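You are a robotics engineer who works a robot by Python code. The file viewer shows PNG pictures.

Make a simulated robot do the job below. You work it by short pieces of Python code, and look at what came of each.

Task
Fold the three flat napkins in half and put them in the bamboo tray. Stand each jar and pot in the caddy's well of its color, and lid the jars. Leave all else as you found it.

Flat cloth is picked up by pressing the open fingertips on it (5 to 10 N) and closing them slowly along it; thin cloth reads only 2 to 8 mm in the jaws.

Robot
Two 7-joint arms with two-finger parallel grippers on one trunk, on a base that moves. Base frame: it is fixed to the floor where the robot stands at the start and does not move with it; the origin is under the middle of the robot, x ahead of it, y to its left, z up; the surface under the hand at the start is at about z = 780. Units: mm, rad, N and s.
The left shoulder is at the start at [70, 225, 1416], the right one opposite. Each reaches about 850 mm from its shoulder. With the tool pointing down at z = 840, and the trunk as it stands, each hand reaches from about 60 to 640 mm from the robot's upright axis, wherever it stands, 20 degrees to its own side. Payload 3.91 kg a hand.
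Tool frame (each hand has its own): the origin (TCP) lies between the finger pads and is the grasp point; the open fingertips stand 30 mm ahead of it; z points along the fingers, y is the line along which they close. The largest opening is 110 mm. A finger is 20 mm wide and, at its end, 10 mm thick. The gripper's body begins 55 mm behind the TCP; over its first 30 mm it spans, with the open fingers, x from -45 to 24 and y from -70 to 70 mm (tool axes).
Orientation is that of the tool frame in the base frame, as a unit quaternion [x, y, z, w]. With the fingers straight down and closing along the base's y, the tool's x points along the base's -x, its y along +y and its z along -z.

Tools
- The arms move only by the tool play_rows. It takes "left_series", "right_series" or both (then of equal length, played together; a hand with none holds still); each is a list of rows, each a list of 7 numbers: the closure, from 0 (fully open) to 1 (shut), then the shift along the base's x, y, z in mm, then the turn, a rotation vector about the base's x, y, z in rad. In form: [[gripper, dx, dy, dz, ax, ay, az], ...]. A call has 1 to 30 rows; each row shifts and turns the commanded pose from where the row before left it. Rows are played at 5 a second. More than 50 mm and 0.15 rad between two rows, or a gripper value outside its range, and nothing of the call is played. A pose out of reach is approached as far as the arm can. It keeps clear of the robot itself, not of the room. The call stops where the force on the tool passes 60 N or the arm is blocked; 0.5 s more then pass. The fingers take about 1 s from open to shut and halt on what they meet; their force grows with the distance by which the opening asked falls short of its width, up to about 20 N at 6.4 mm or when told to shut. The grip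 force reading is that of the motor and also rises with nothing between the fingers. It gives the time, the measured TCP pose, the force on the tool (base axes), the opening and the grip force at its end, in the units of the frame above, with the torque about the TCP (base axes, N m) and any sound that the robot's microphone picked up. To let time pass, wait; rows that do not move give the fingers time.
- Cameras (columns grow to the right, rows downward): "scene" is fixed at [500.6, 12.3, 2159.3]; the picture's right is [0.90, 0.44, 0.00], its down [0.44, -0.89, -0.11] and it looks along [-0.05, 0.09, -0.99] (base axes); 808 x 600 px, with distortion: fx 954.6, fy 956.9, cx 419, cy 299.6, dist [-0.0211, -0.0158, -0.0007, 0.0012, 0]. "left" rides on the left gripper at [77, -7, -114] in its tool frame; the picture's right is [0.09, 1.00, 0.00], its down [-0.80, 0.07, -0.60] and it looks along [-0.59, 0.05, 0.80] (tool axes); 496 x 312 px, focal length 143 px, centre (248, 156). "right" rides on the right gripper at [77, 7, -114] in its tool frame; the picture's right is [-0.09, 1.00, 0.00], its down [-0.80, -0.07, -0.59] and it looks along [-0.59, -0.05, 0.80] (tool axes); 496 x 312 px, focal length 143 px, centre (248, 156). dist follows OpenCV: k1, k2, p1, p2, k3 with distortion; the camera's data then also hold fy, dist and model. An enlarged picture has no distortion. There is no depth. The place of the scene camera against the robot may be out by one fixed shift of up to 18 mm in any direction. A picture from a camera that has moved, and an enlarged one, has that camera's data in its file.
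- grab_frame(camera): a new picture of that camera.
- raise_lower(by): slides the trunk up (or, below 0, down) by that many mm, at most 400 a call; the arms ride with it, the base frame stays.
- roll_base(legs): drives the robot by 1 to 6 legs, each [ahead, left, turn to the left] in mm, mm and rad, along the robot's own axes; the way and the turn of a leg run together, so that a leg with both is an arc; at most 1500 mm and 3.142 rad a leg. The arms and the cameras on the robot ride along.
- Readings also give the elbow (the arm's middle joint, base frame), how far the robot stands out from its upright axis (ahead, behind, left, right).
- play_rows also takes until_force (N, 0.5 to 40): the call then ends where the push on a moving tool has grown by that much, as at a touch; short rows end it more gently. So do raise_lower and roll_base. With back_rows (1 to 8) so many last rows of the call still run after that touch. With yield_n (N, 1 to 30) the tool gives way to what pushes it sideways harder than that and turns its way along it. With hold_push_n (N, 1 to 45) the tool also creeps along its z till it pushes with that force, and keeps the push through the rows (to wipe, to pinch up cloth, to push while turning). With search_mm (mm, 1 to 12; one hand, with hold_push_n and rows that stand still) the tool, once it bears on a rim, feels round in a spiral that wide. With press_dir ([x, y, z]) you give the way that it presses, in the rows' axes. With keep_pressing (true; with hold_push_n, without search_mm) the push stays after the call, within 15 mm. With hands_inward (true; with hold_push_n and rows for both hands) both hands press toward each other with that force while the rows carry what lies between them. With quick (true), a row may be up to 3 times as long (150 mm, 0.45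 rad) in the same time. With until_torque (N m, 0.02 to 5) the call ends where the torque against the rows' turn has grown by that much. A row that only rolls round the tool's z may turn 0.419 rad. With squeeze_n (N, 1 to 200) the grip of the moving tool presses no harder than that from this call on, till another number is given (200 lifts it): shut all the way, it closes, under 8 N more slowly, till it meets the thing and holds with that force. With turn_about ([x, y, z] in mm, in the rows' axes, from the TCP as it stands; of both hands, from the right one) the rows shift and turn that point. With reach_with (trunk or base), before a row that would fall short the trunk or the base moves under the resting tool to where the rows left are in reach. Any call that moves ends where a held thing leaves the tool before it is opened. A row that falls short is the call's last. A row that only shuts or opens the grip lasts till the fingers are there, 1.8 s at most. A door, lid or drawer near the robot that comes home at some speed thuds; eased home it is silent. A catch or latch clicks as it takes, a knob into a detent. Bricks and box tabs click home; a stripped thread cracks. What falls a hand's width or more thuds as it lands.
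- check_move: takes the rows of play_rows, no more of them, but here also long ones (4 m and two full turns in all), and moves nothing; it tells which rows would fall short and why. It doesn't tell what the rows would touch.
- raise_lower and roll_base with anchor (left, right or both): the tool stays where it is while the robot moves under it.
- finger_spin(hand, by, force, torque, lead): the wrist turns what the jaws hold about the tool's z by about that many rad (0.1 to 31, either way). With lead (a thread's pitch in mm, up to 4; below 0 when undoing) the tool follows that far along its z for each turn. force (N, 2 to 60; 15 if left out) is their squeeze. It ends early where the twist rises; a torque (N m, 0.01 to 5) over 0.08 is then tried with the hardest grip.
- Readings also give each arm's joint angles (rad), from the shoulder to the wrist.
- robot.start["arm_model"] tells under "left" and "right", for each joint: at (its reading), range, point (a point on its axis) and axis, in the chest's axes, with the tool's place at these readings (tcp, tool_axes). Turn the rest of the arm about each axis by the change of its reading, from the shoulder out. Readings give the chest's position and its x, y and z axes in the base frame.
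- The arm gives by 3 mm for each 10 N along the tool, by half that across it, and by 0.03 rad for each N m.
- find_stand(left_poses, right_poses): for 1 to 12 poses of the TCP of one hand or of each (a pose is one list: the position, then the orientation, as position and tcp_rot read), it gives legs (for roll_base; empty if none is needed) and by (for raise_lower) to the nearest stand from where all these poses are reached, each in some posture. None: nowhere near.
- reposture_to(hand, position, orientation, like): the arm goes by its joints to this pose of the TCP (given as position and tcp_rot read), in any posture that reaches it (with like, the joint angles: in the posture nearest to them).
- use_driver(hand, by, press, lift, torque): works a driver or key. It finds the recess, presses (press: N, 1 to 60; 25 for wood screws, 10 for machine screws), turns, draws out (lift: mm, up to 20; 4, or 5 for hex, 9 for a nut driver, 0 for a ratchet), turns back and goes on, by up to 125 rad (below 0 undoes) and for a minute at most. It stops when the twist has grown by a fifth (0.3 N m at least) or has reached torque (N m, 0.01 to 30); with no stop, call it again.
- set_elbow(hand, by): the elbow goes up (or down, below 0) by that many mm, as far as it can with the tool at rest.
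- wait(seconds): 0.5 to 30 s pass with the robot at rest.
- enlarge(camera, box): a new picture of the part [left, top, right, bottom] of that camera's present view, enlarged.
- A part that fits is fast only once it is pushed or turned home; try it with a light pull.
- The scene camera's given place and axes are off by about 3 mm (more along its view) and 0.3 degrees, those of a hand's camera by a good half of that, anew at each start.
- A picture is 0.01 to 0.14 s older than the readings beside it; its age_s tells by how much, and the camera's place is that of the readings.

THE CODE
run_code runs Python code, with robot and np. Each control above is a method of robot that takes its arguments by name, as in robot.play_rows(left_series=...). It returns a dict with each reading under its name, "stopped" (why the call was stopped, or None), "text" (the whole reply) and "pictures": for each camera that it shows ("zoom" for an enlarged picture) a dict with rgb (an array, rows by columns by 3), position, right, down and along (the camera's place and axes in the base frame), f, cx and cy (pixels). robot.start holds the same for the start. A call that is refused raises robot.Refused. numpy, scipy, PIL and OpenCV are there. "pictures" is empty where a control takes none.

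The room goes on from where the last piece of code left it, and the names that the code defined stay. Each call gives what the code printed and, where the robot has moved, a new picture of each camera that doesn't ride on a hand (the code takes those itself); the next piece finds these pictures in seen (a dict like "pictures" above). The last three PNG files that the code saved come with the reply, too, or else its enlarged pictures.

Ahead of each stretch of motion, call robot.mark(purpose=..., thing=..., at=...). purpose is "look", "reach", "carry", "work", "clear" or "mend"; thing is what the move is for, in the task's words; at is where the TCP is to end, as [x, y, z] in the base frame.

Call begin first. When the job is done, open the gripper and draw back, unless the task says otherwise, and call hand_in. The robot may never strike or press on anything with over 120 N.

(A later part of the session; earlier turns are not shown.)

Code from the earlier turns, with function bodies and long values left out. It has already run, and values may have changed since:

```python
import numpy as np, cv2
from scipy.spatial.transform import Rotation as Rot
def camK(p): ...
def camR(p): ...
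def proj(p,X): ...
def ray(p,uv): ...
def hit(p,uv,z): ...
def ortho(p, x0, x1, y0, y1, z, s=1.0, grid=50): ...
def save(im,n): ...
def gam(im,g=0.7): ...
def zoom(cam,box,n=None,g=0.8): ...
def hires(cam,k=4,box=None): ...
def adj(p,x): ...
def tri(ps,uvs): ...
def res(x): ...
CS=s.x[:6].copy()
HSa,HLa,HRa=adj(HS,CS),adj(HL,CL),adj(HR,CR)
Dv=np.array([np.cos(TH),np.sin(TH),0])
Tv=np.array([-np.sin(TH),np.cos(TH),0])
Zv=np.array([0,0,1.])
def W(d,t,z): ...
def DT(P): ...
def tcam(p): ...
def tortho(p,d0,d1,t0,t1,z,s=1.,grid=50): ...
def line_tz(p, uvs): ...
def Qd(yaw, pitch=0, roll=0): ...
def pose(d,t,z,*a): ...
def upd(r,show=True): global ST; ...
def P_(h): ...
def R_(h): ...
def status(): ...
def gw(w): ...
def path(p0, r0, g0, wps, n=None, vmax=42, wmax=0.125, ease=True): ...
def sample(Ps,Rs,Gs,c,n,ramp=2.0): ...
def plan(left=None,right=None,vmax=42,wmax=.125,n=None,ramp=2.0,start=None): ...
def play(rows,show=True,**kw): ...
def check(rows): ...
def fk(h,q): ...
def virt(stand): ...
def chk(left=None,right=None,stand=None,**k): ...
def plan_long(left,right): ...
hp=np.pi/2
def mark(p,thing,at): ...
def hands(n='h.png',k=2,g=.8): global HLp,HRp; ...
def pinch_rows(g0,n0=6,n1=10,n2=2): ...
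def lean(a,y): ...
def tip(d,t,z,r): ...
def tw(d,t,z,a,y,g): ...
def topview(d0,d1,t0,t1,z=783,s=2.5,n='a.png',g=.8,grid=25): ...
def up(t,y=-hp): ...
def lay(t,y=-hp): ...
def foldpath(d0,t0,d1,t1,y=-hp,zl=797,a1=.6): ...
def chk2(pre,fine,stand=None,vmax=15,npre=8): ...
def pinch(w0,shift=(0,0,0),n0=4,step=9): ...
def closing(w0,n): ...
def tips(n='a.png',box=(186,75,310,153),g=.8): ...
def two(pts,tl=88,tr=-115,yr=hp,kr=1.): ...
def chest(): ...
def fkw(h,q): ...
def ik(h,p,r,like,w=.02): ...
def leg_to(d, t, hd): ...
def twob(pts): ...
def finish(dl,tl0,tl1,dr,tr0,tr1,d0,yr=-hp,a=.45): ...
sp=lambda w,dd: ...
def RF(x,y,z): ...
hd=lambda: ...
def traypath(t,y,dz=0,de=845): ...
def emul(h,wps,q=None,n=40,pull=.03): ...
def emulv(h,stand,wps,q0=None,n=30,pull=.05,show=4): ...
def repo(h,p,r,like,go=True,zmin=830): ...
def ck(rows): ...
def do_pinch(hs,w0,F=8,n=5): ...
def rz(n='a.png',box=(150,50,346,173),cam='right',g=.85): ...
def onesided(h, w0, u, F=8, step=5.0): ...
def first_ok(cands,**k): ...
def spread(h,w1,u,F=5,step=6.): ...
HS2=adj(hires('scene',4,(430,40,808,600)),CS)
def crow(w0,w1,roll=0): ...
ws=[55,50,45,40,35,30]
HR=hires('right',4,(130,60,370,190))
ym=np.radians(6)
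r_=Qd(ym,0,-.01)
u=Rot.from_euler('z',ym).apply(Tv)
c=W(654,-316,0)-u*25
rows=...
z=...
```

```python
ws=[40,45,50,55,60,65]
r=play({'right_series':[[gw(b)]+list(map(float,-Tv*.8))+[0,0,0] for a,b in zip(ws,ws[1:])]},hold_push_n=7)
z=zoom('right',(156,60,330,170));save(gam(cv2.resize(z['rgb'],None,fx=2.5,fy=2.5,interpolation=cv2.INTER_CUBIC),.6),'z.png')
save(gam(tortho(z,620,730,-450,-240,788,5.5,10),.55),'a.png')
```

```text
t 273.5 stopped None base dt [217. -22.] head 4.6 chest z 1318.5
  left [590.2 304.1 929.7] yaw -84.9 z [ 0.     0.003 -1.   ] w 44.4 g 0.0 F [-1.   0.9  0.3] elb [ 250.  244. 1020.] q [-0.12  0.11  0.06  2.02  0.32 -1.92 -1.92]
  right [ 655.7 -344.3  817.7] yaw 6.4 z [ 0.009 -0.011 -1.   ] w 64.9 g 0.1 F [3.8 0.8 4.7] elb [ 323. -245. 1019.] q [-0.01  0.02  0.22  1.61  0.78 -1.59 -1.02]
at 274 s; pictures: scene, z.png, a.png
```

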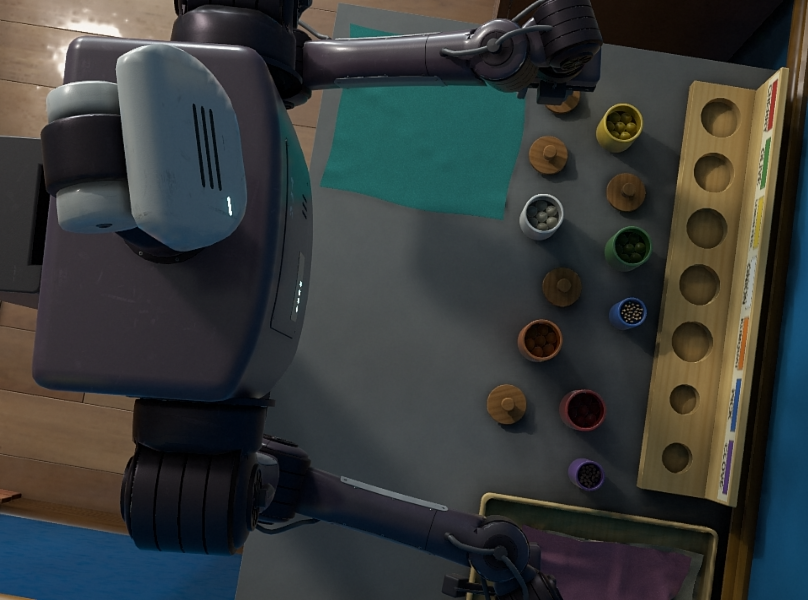

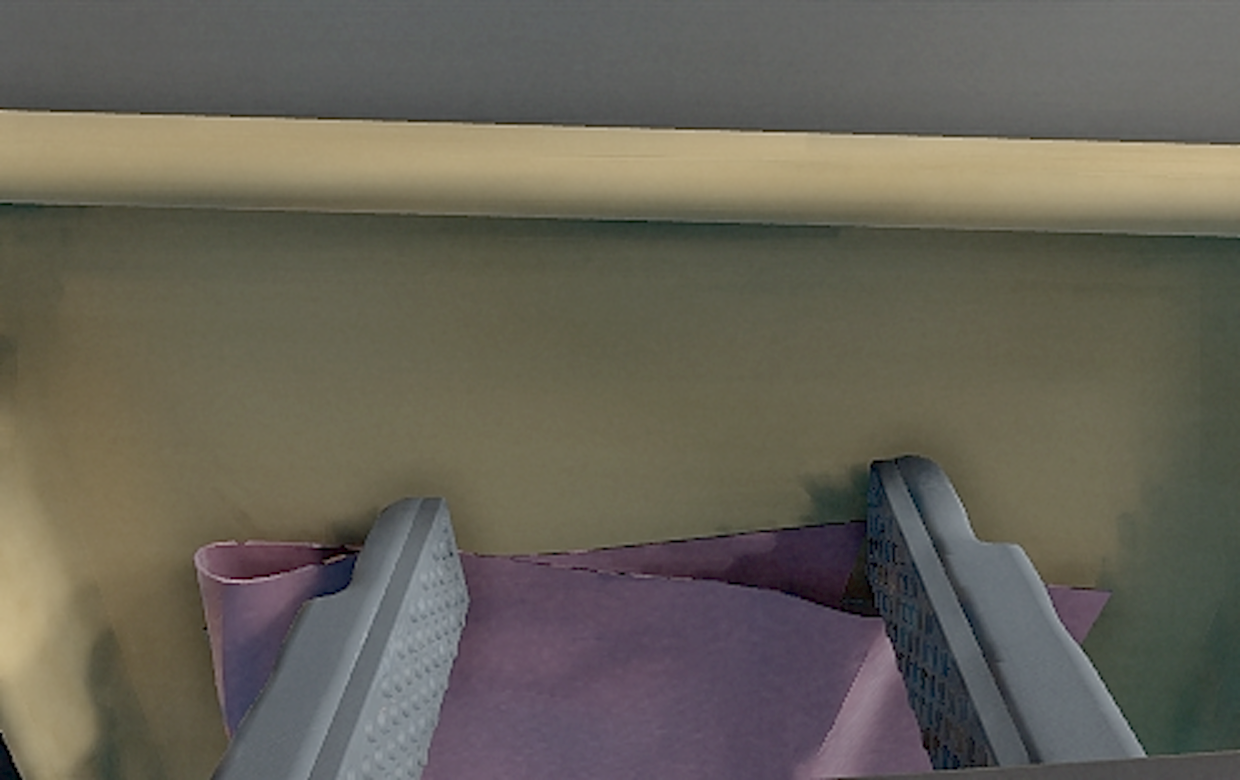

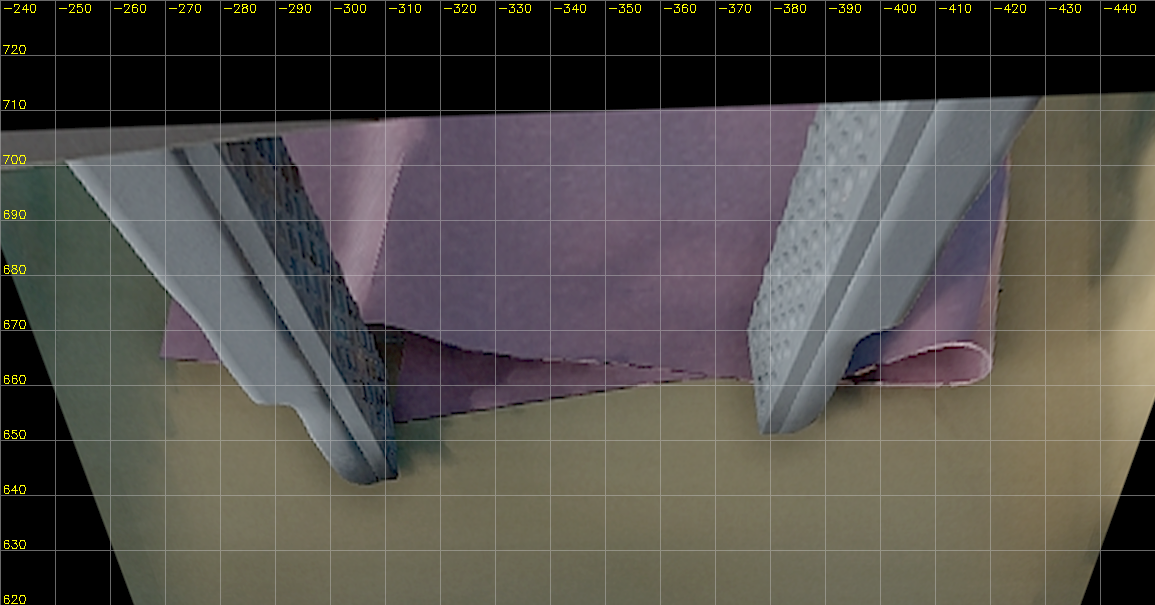

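```python
ym=np.radians(4)
r_=Qd(ym,0,-.023)
mark('mend','pink napkin',W(657,-360,818))
rows=first_ok([dict(right=[(W(655.5,-344,828),Qd(ym,0,-.015),gw(65)),(W(655.3,-343,831),r_,gw(48)),(W(655.3,-342.5,830),r_,gw(35))])],vmax=5,wmax=.06)
play({'right_series':rows['right_series']+[[gw(35),0,0,0,0,0,0]]},False)
play(plan(right=[(W(655.3,-342.5,819),r_,gw(35))],vmax=7))
r=play({'right_series':[[gw(35),0,0,0,0,0,0]]*5},hold_push_n=10)
z=zoom('right',(156,60,330,170));save(gam(tortho(z,620,730,-450,-240,788,5.5,10),.55),'b.png')
ax=Rot.from_euler('z',ym).apply(Dv)
ws=[35,39,43,47]
r=play({'right_series':[[gw(b)]+list(map(float,-Tv*2))+list(map(float,ax*.001)) for a,b in zip(ws,ws[1:])]},hold_push_n=10)
z=zoom('right',(156,60,330,170));save(gam(tortho(z,620,730,-450,-240,788,5.5,10),.55),'a.png')
```

```text
5 every row is in reach
t 276.2 stopped None base dt [217. -22.] head 4.6 chest z 1318.4
  left [590.6 303.3 929.9] yaw -84.9 z [ 0.     0.003 -1.   ] w 44.4 g 0.1 F [-0.7  0.6  0.2] elb [ 250.  244. 1020.] q [-0.12  0.11  0.06  2.02  0.33 -1.92 -1.92]
  right [ 655.3 -342.3  819.3] yaw 4.2 z [ 0.002 -0.016 -1.   ] w 35.2 g 0.1 F [ 1.  -0.6  2.3] elb [ 322. -250. 1019.] q [-0.02  0.04  0.19  1.61  0.8  -1.6  -0.98]
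t 277.4 stopped None base dt [217. -22.] head 4.6 chest z 1318.5
  left [590.1 303.8 929.7] yaw -84.9 z [ 0.     0.003 -1.   ] w 44.4 g 0.1 F [-1.   0.4  0. ] elb [ 251.  244. 1020.] q [-0.12  0.11  0.06  2.02  0.32 -1.92 -1.92]
  right [ 655.7 -342.5  817.8] yaw 4.3 z [ 0.006 -0.017 -1.   ] w 35.2 g 0.1 F [-1.4 -1.  10.2] elb [ 324. -247. 1019.] q [-0.02  0.03  0.2   1.61  0.79 -1.59 -0.98]
t 278.3 stopped None base dt [217. -22.] head 4.6 chest z 1318.5
  left [590.  304.2 929.8] yaw -84.9 z [ 0.     0.003 -1.   ] w 44.4 g 0.0 F [-1.2  0.6  0.3] elb [ 251.  244. 1020.] q [-0.12  0.11  0.06  2.02  0.32 -1.92 -1.92]
  right [ 656.1 -346.6  817.7] yaw 4.0 z [ 0.011 -0.013 -1.   ] w 46.5 g 0.1 F [2.3 1.8 9.3] elb [ 324. -245. 1019.] q [-0.01  0.02  0.23  1.6   0.78 -1.59 -0.99]
at 278 s; pictures: scene, b.png, a.png
```

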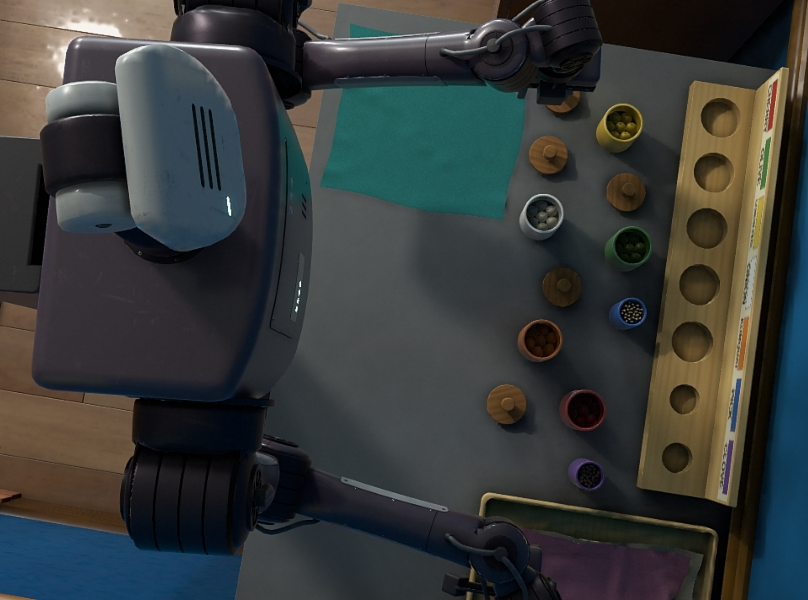

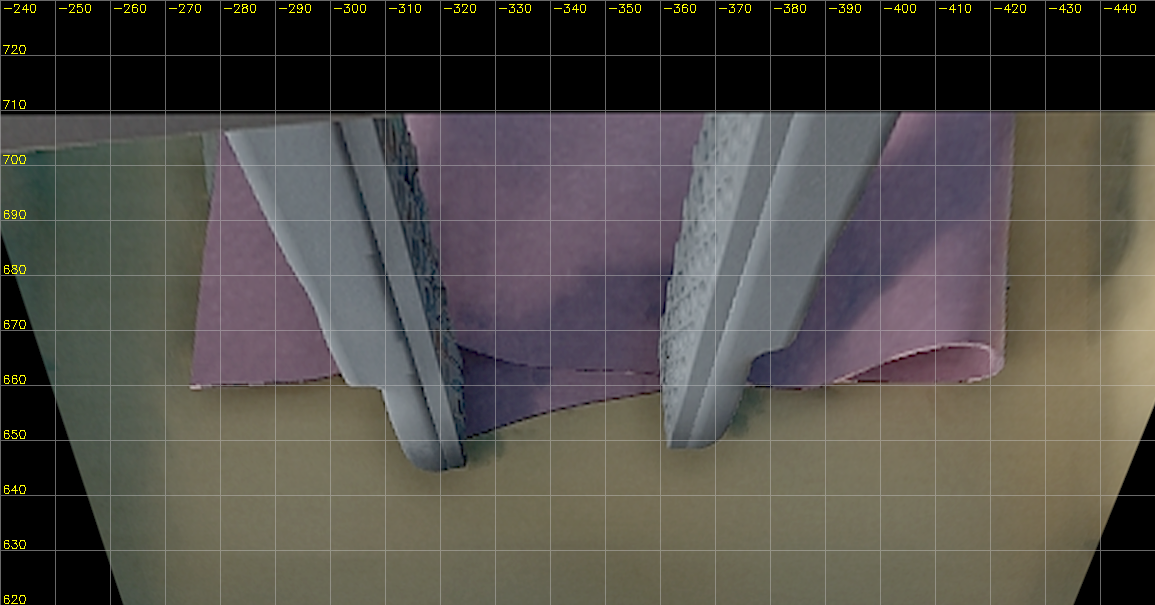

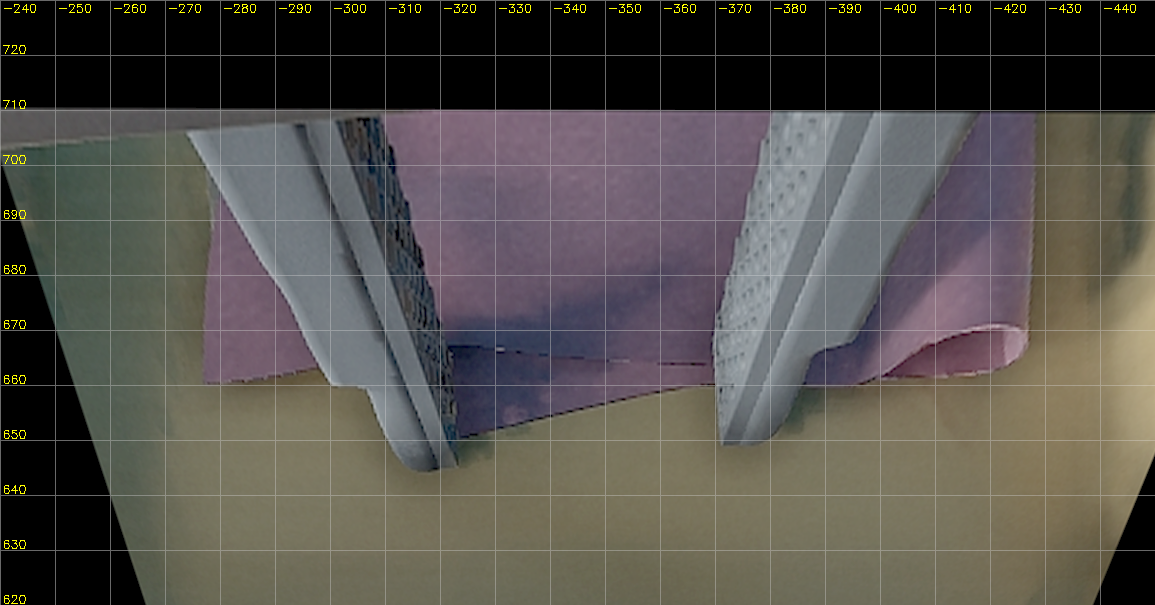

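```python
ws=[47,52,57,62,67,72]
r=play({'right_series':[[gw(b)]+list(map(float,-Tv*2.3))+list(map(float,ax*.0005)) for a,b in zip(ws,ws[1:])]},hold_push_n=10)
z=zoom('right',(146,60,340,182));save(gam(tortho(z,620,730,-460,-240,788,5.5,10),.55),'a.png')
```

```text
t 279.7 stopped None base dt [217. -22.] head 4.6 chest z 1318.5
  left [590.  304.3 929.8] yaw -84.9 z [ 0.     0.003 -1.   ] w 44.4 g 0.1 F [-1.3  0.5  0.2] elb [ 251.  244. 1020.] q [-0.12  0.11  0.06  2.02  0.32 -1.92 -1.92]
  right [ 656.9 -358.1  817.8] yaw 4.0 z [ 0.005 -0.009 -1.   ] w 71.3 g 0.2 F [-0.5  1.5  9.4] elb [ 329. -247. 1019.] q [ 0.    0.02  0.26  1.58  0.76 -1.59 -1.01]
at 280 s; pictures: scene, a.png
```

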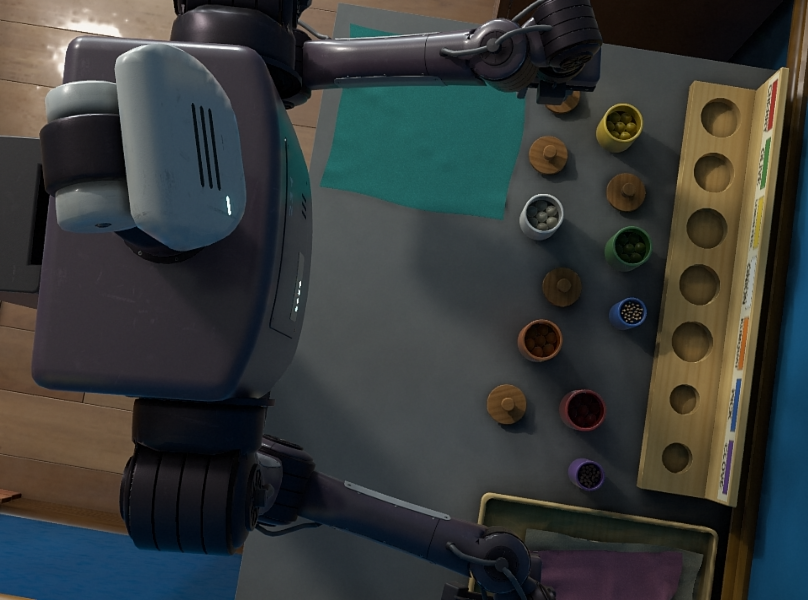

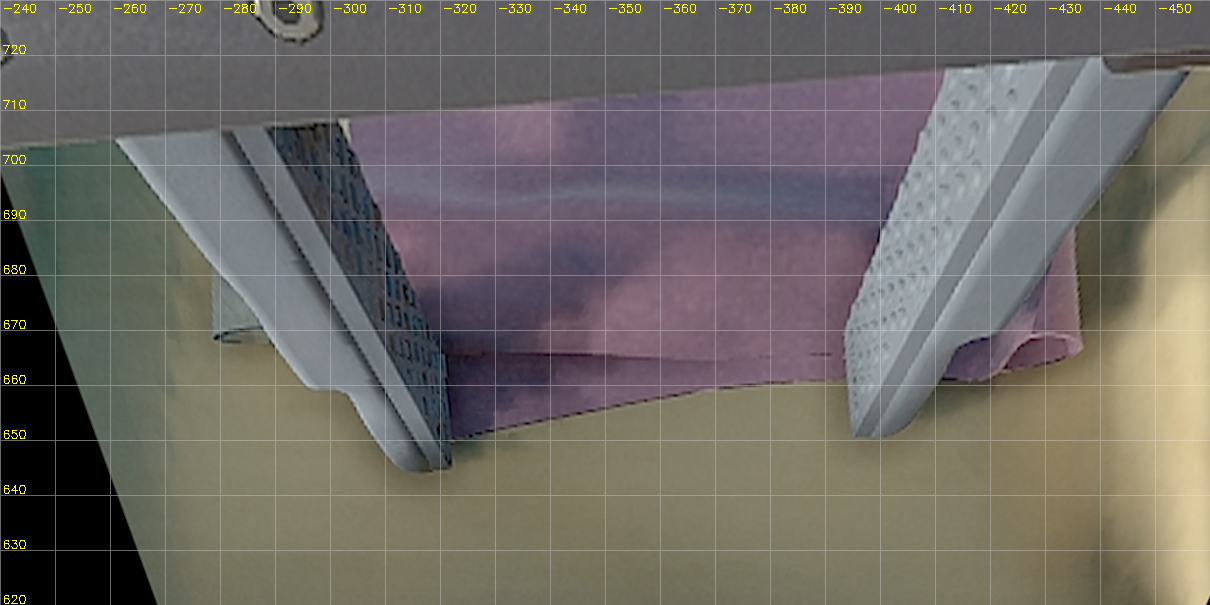

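```python
mark('clear','pink napkin',tip(690,-340,905,lean(.25,hp)))
rows=first_ok([dict(right=[tw(657,-358,806,.05,np.radians(6),gw(71)),tw(668,-354,850,.25,.5,gw(60)),tw(690,-340,905,.25,hp,gw(44))]),
               dict(right=[tw(657,-358,806,.08,np.radians(8),gw(71)),tw(675,-354,845,.35,.6,gw(60)),tw(700,-340,905,.3,hp,gw(44))])],vmax=35)
play(rows)
HR=hires('right',3,(60,0,440,200))
save(gam(tortho(HR,590,950,-470,-220,792,3,20),.55),'a.png')
HL=hires('left',2)
save(gam(HL['rgb'],.5),'h.png')
zoom('scene',(420,0,760,120),'z.png',.4)
```

```text
14 every row is in reach
t 283.2 stopped None base dt [217. -22.] head 4.6 chest z 1318.4
  left [590.5 303.4 929.9] yaw -84.9 z [ 0.     0.003 -1.   ] w 44.4 g 0.0 F [-1.2  0.4  0.3] elb [ 250.  244. 1020.] q [-0.12  0.11  0.06  2.02  0.32 -1.92 -1.92]
  right [ 681.6 -341.7  929.4] yaw 89.8 z [ 0.254 -0.007 -0.967] w 43.0 g 0.1 F [ 1.2 -0.6 -0.5] elb [ 309. -211. 1019.] q [-0.05 -0.11  0.43  1.99  0.05 -1.65 -1.98]
at 283 s; pictures: scene, a.png, h.png, z.png
```

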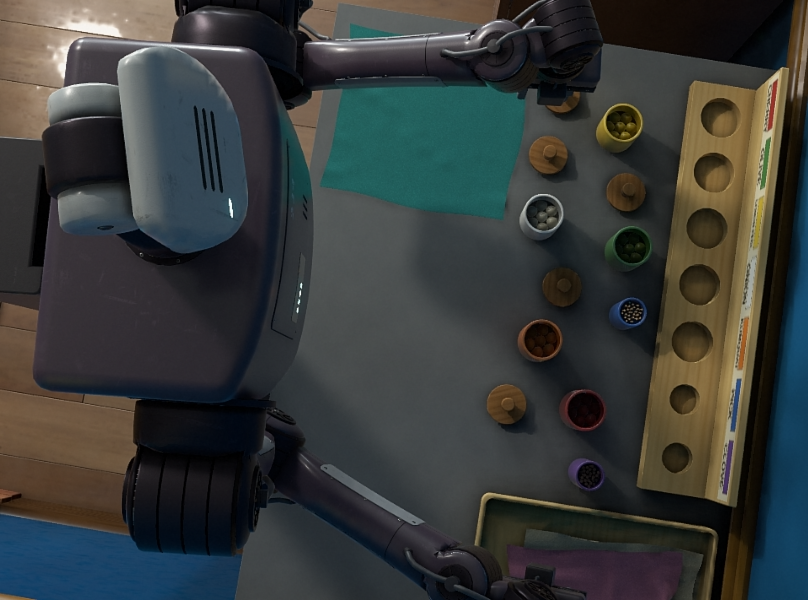

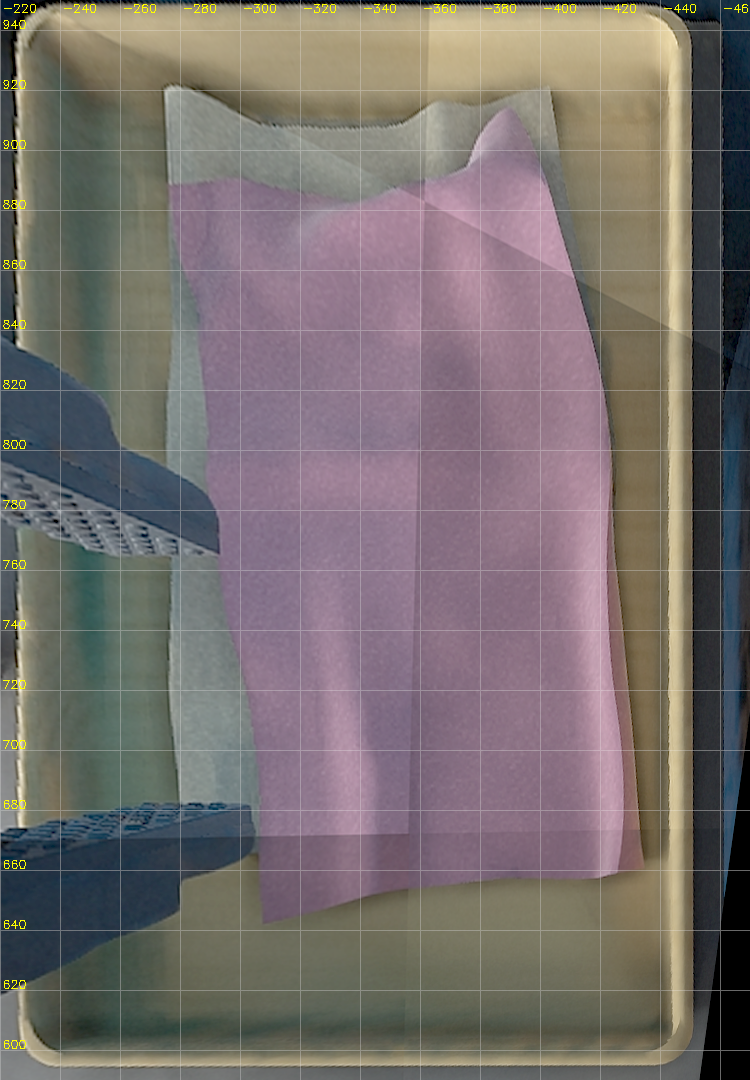

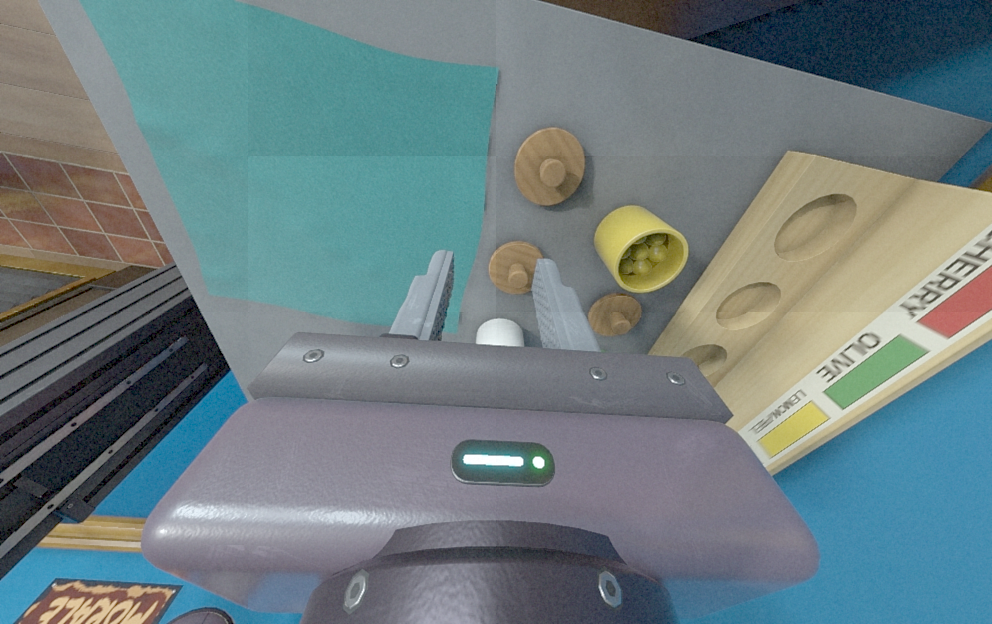

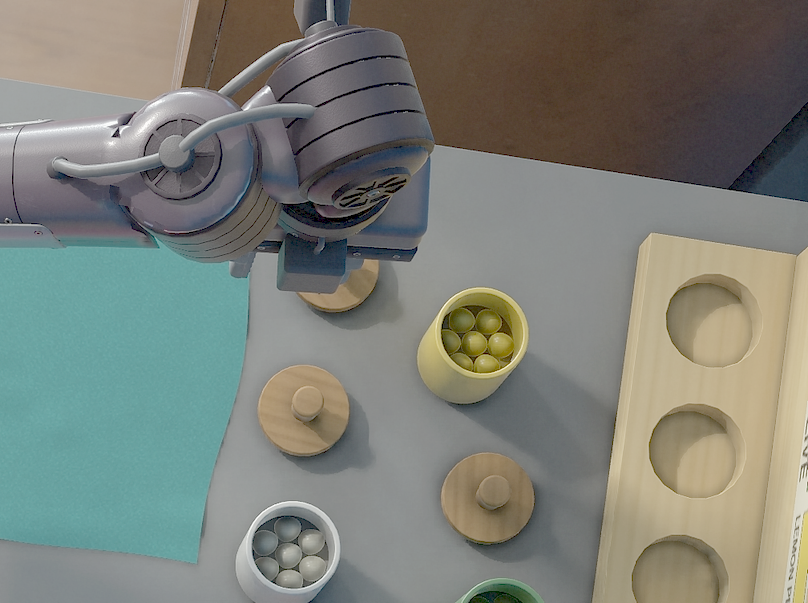

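```python
z=adj(zoom('scene',(420,0,760,120)),CS)
def hor(p,uv):
    v=DT(ray(p,[uv])[0]);return DT(p['position'])[:2],v[:2]/np.linalg.norm(v[:2])
for a,b in(((730,190),(692,36)),((808,97),(825,1))):
    o1,v1=hor(z,a);o2,v2=hor(HL,b);s=np.linalg.solve(np.c_[v1,-v2],o2-o1);print('far edge',o1+v1*s[0])
o1,v1=hor(z,(183,85));print('near edge at t=520,560',[o1+v1*(t-o1[1])/v1[1] for t in(520,560)])
save(gam(tortho(HSa,270,660,110,450,781,3,20),.7),'a.png')
save(gam(tortho(HS2,270,660,110,450,781,3,20),.7),'b.png')
```

```text
far edge [946.97529953 554.86732172]
far edge [930.92381346 537.6563576 ]
near edge at t=520,560 [array([522.10880081, 520.        ]), array([524.15871479, 560.        ])]
at 283 s; pictures: a.png, b.png
```

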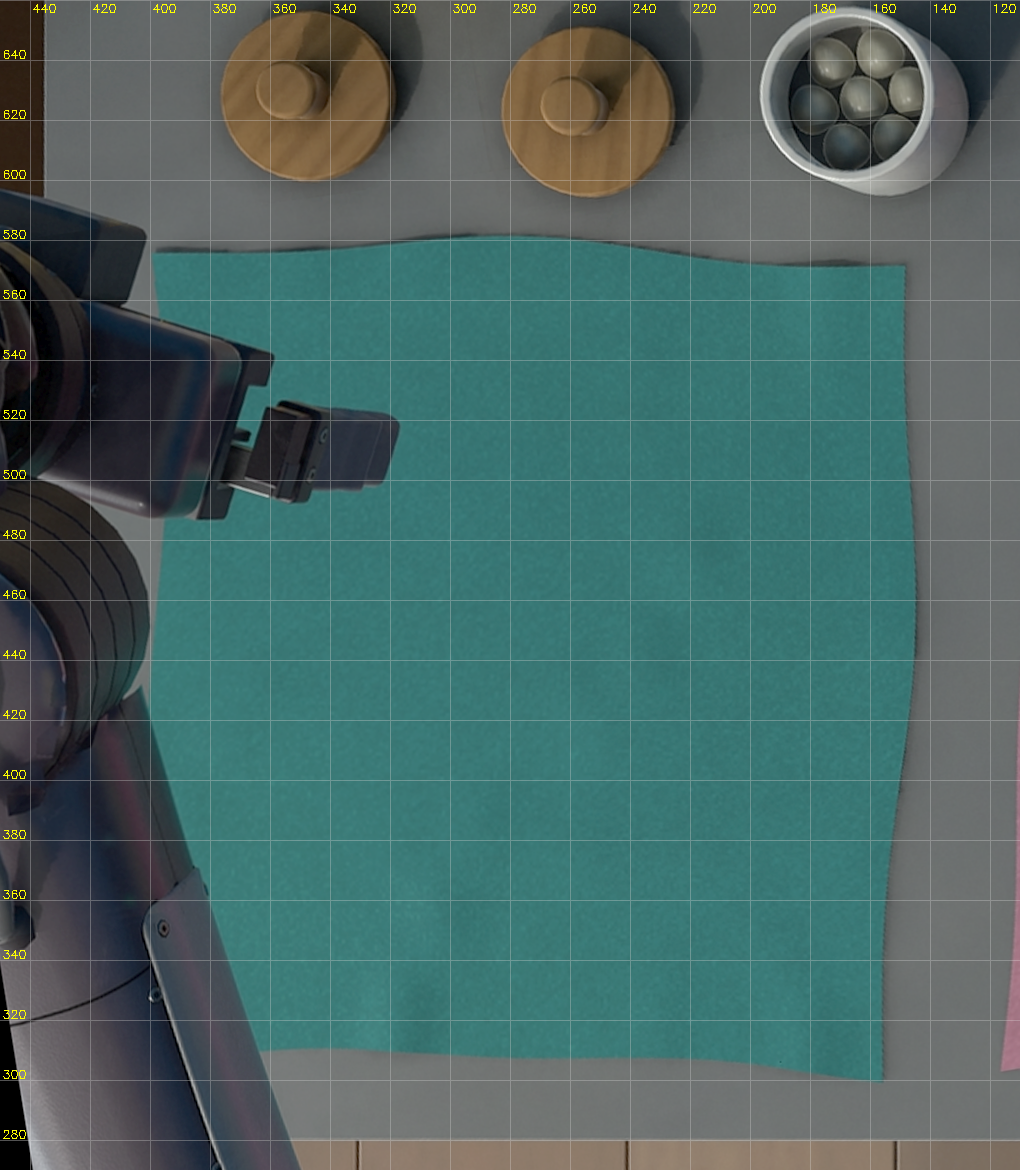

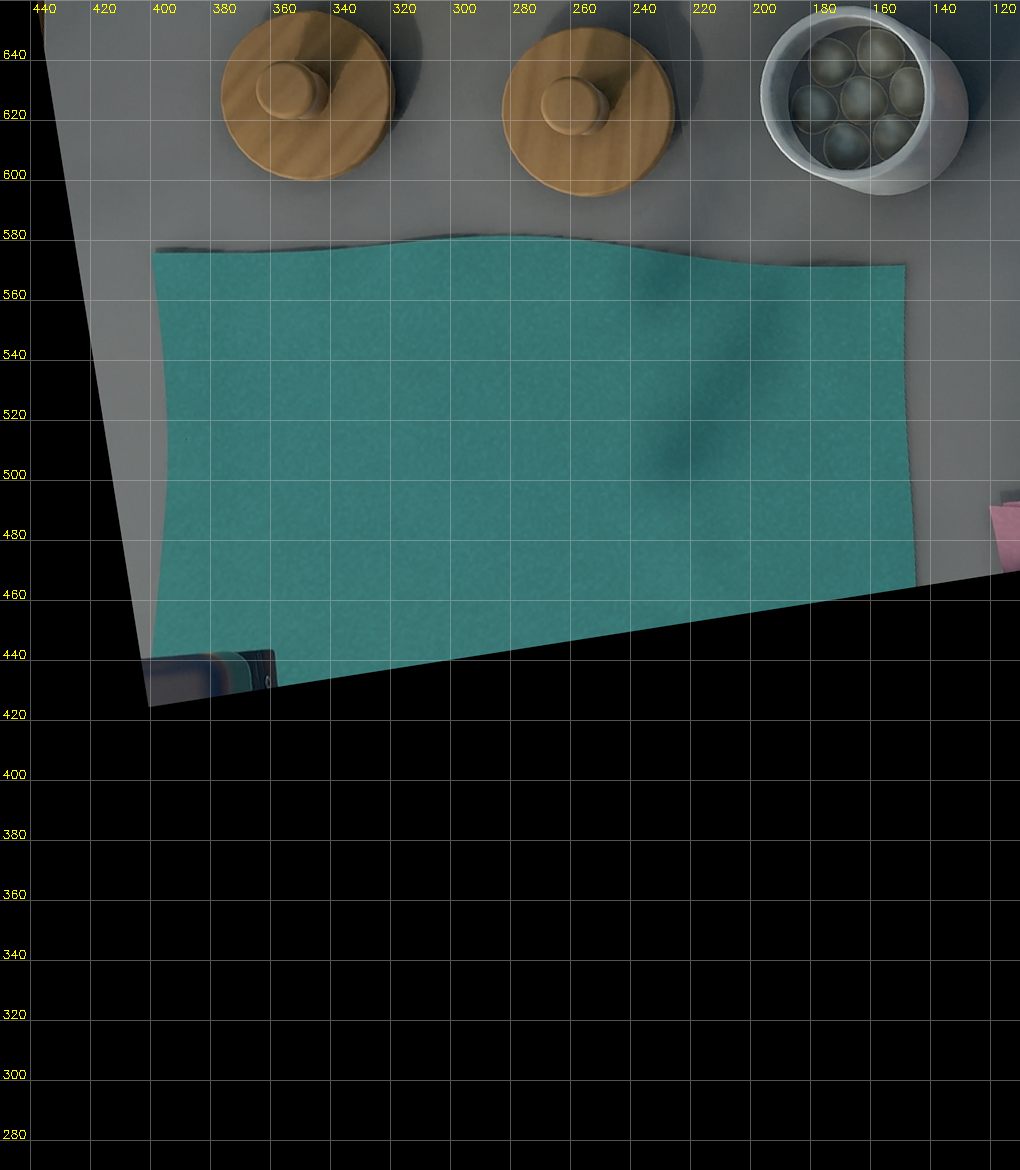

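```python
STe=(15,275,0,1319);v=virt(STe)
mark('reach','teal napkin',W(538,170,811))
rows=first_ok([dict(left=[v(*tw(538,375,892,.15,-hp,gw(44)))],right=[v(*tw(535,170,892,.15,hp,gw(44)))])],vmax=40)
chk2(dict(left=[tw(538,375,892,.15,-hp,1),tw(542,375,781,0,-hp,1)],right=[tw(535,170,892,.15,hp,1),tw(538,170,781,0,hp,1)]),
     two([(540,900,.25),(540,1024,.5),(530,1003,.48),(475,983,.4),(430,945,.15),(382,885,0),(450,820,.4),(480,793,.45),(480,782,0)],374,171,hp),STe,vmax=40,npre=6)
if rows:
    play(rows)
    print(leg_to(15,275,0))
    upd(robot.roll_base(legs=[leg_to(15,275,0)]))
    hands('h.png')
```

```text
8 every row is in reach
28 every row is in reach
t 285.9 stopped None base dt [217. -22.] head 4.6 chest z 1318.3
  left [726.  119.7 920.2] yaw -85.2 z [ 0.148  0.014 -0.989] w 44.4 g 0.1 F [ 0.6  2.  -0.4] elb [ 359.  214. 1032.] q [ 0.24  0.01 -0.43  1.62  0.32 -1.71 -1.47]
  right [739.7 -85.  921.3] yaw 94.7 z [ 0.146  0.013 -0.989] w 43.0 g 0.0 F [ 2.6 -1.   0.4] elb [ 386. -224. 1029.] q [ 0.2   0.01 -0.35  1.66  0.18 -1.72 -1.4 ]
[-190.1421560942981, 305.3460250296773, -0.08054869790896962]
t 288.7 stopped None base dt [ 14. 275.] head 0.7 chest z 1318.4
  left [529.4 374.8 920.9] yaw -89.6 z [ 0.147  0.003 -0.989] w 44.4 g 0.1 F [-0.   1.7  1.5] elb [ 172.  496. 1032.] q [ 0.24  0.01 -0.42  1.62  0.32 -1.71 -1.47]
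  right [527.  169.1 921.3] yaw 90.4 z [ 0.146  0.001 -0.989] w 43.0 g 0.1 F [ 3.2 -0.5 -1.2] elb [ 164.   56. 1029.] q [ 0.2   0.01 -0.34  1.67  0.18 -1.72 -1.4 ]
at 289 s; pictures: scene, h.png
```

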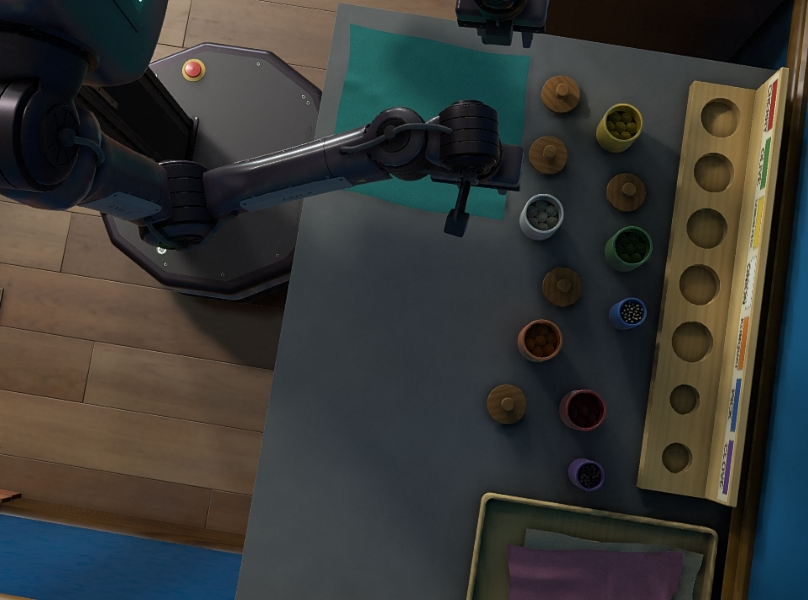

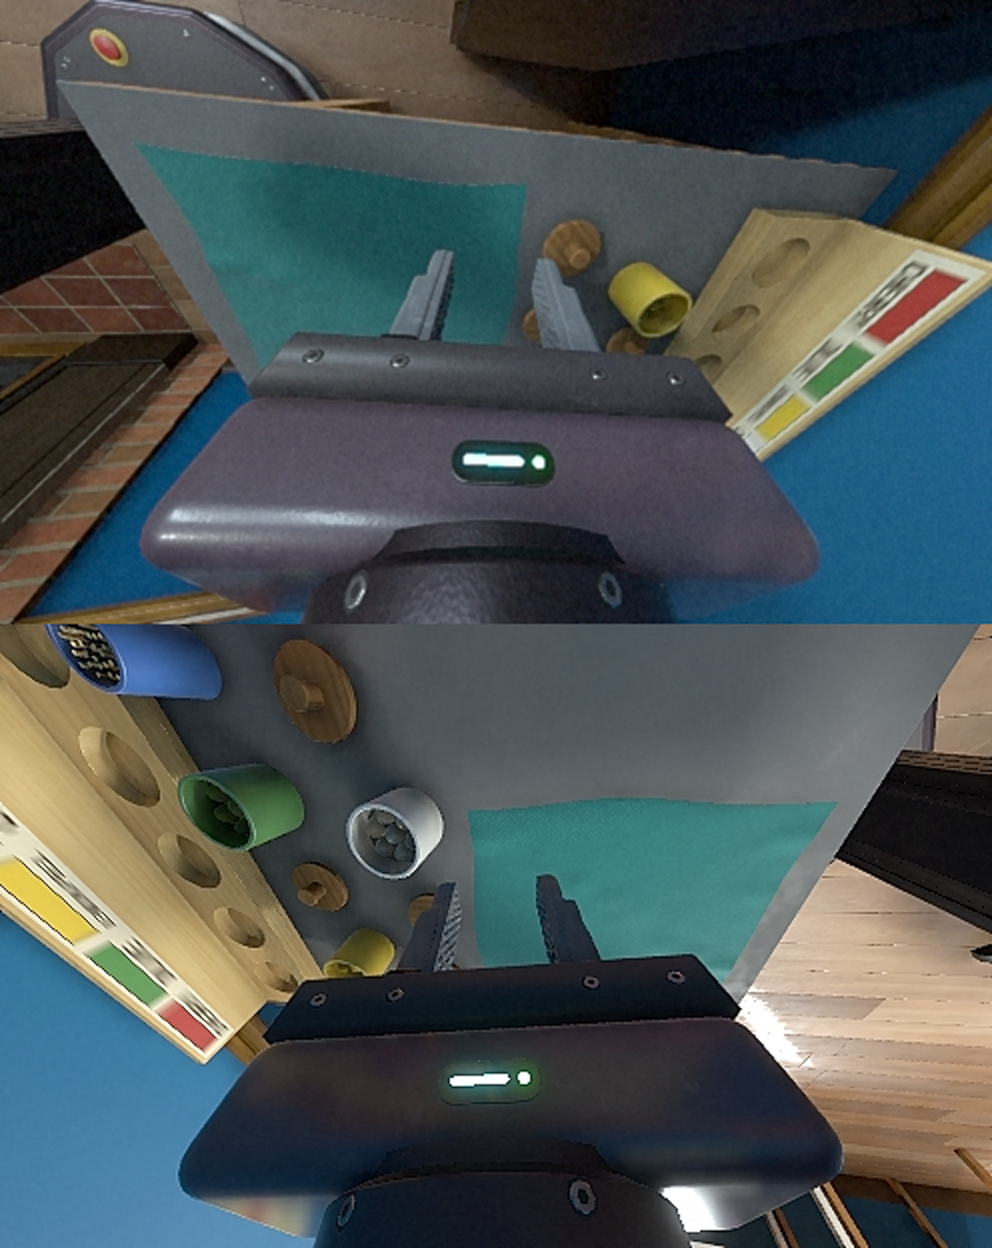

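```python
HL3=hires('left',3,(0,40,496,200));HR3=hires('right',3,(0,0,496,200))
a=tortho(HL3,480,680,300,440,781,4,20);b=tortho(HR3,480,680,100,240,781,4,20)
save(gam(np.hstack([a,b]),.6),'a.png')
```

```text
at 289 s; pictures: a.png
```

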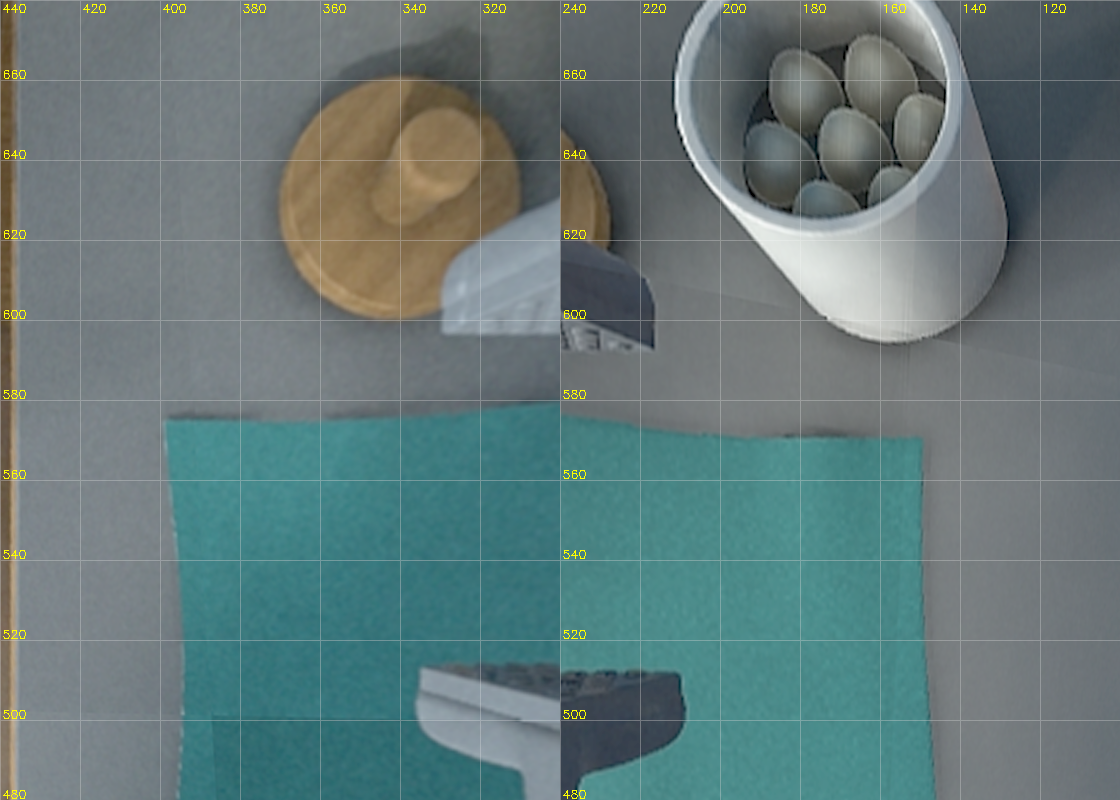

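```python
mark('reach','teal napkin',W(537,171,811))
rows=first_ok([dict(left=[tw(540,375,812,0,-hp,gw(44)),tw(541,375,783.5,0,-hp,gw(44))],right=[tw(536,171,812,0,hp,gw(44)),tw(537,171,783.5,0,hp,gw(44))])],vmax=24)
play(rows)
r=do_pinch(['left','right'],44,8)
tips('a.png')
```

```text
6 every row is in reach
t 290.4 stopped None base dt [ 14. 275.] head 0.6 chest z 1318.3
  left [541.3 374.  812.9] yaw -90.0 z [ 0.003 -0.    -1.   ] w 44.4 g 0.1 F [-0.4  2.1  0. ] elb [ 192.  464. 1042.] q [ 0.32 -0.11 -0.29  1.19  0.24 -1.52 -1.5 ]
  right [536.9 170.7 812.9] yaw 89.9 z [ 0.003 -0.    -1.   ] w 43.0 g 0.2 F [ 2.7 -0.3 -0.8] elb [ 185.   81. 1037.] q [ 0.28 -0.08 -0.26  1.25  0.13 -1.53 -1.42]
press [('left', 8.0, np.float64(811.2)), ('right', 9.0, np.float64(811.2))]
t 299.4 stopped None base dt [ 14. 275.] head 0.7 chest z 1318.4
  left [540.1 374.  811.2] yaw -89.9 z [ 0.     0.003 -1.   ] w 3.5 g 5.2 F [-4.1  3.4  8.1] elb [ 194.  463. 1042.] q [ 0.32 -0.11 -0.29  1.18  0.23 -1.51 -1.5 ]
  right [535.9 171.1 811.2] yaw 89.7 z [-0.002 -0.004 -1.   ] w 3.2 g 6.6 F [-4.3 -0.7  7.4] elb [ 188.   81. 1038.] q [ 0.29 -0.08 -0.26  1.23  0.12 -1.53 -1.41]
at 299 s; pictures: scene, a.png
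```

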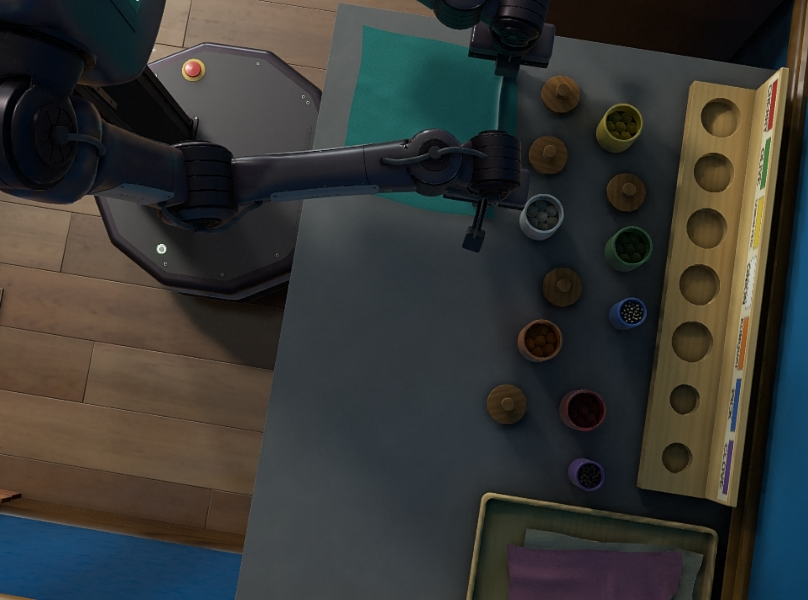

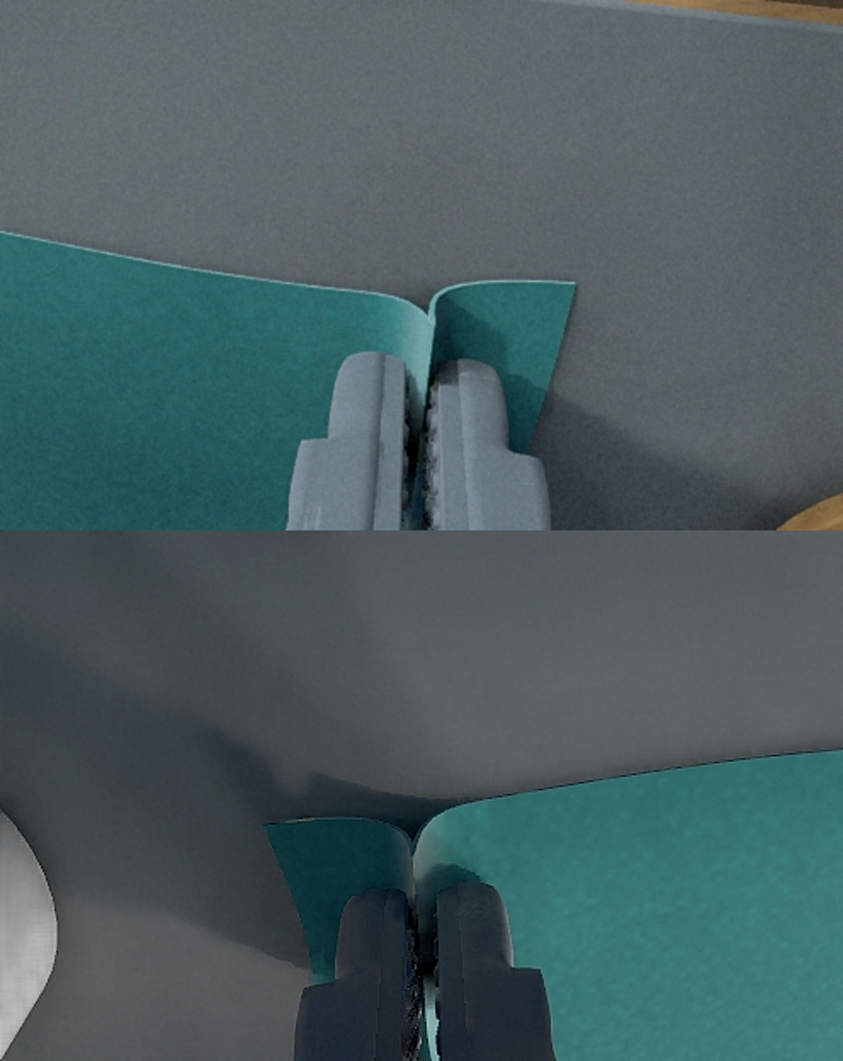

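```python
TL,TR=374,171
mark('work','teal napkin',tip(540,TR,1024,lean(.5,hp)))
rows=first_ok([two([(539,860,.15),(540,950,.38),(540,1024,.5)],TL,TR,hp)],vmax=24)
play(rows)
hands('h.png')
```

```text
12 every row is in reach
t 302.3 stopped None base dt [ 14. 275.] head 0.6 chest z 1318.1
  left [ 526.8  374.4 1046.9] yaw -90.2 z [ 0.477 -0.005 -0.879] w 2.3 g 3.0 F [-0.2  0.5 -1.2] elb [ 177.  550. 1038.] q [ 0.27  0.2  -0.56  2.02  0.33 -1.72 -1.32]
  right [ 526.9  170.2 1047.3] yaw 90.2 z [ 0.477  0.004 -0.879] w 2.3 g 4.3 F [ 0.7  1.9 -1.1] elb [ 166.   11. 1032.] q [ 0.22  0.17 -0.45  2.05  0.14 -1.72 -1.22]
at 303 s; pictures: scene, h.png
```

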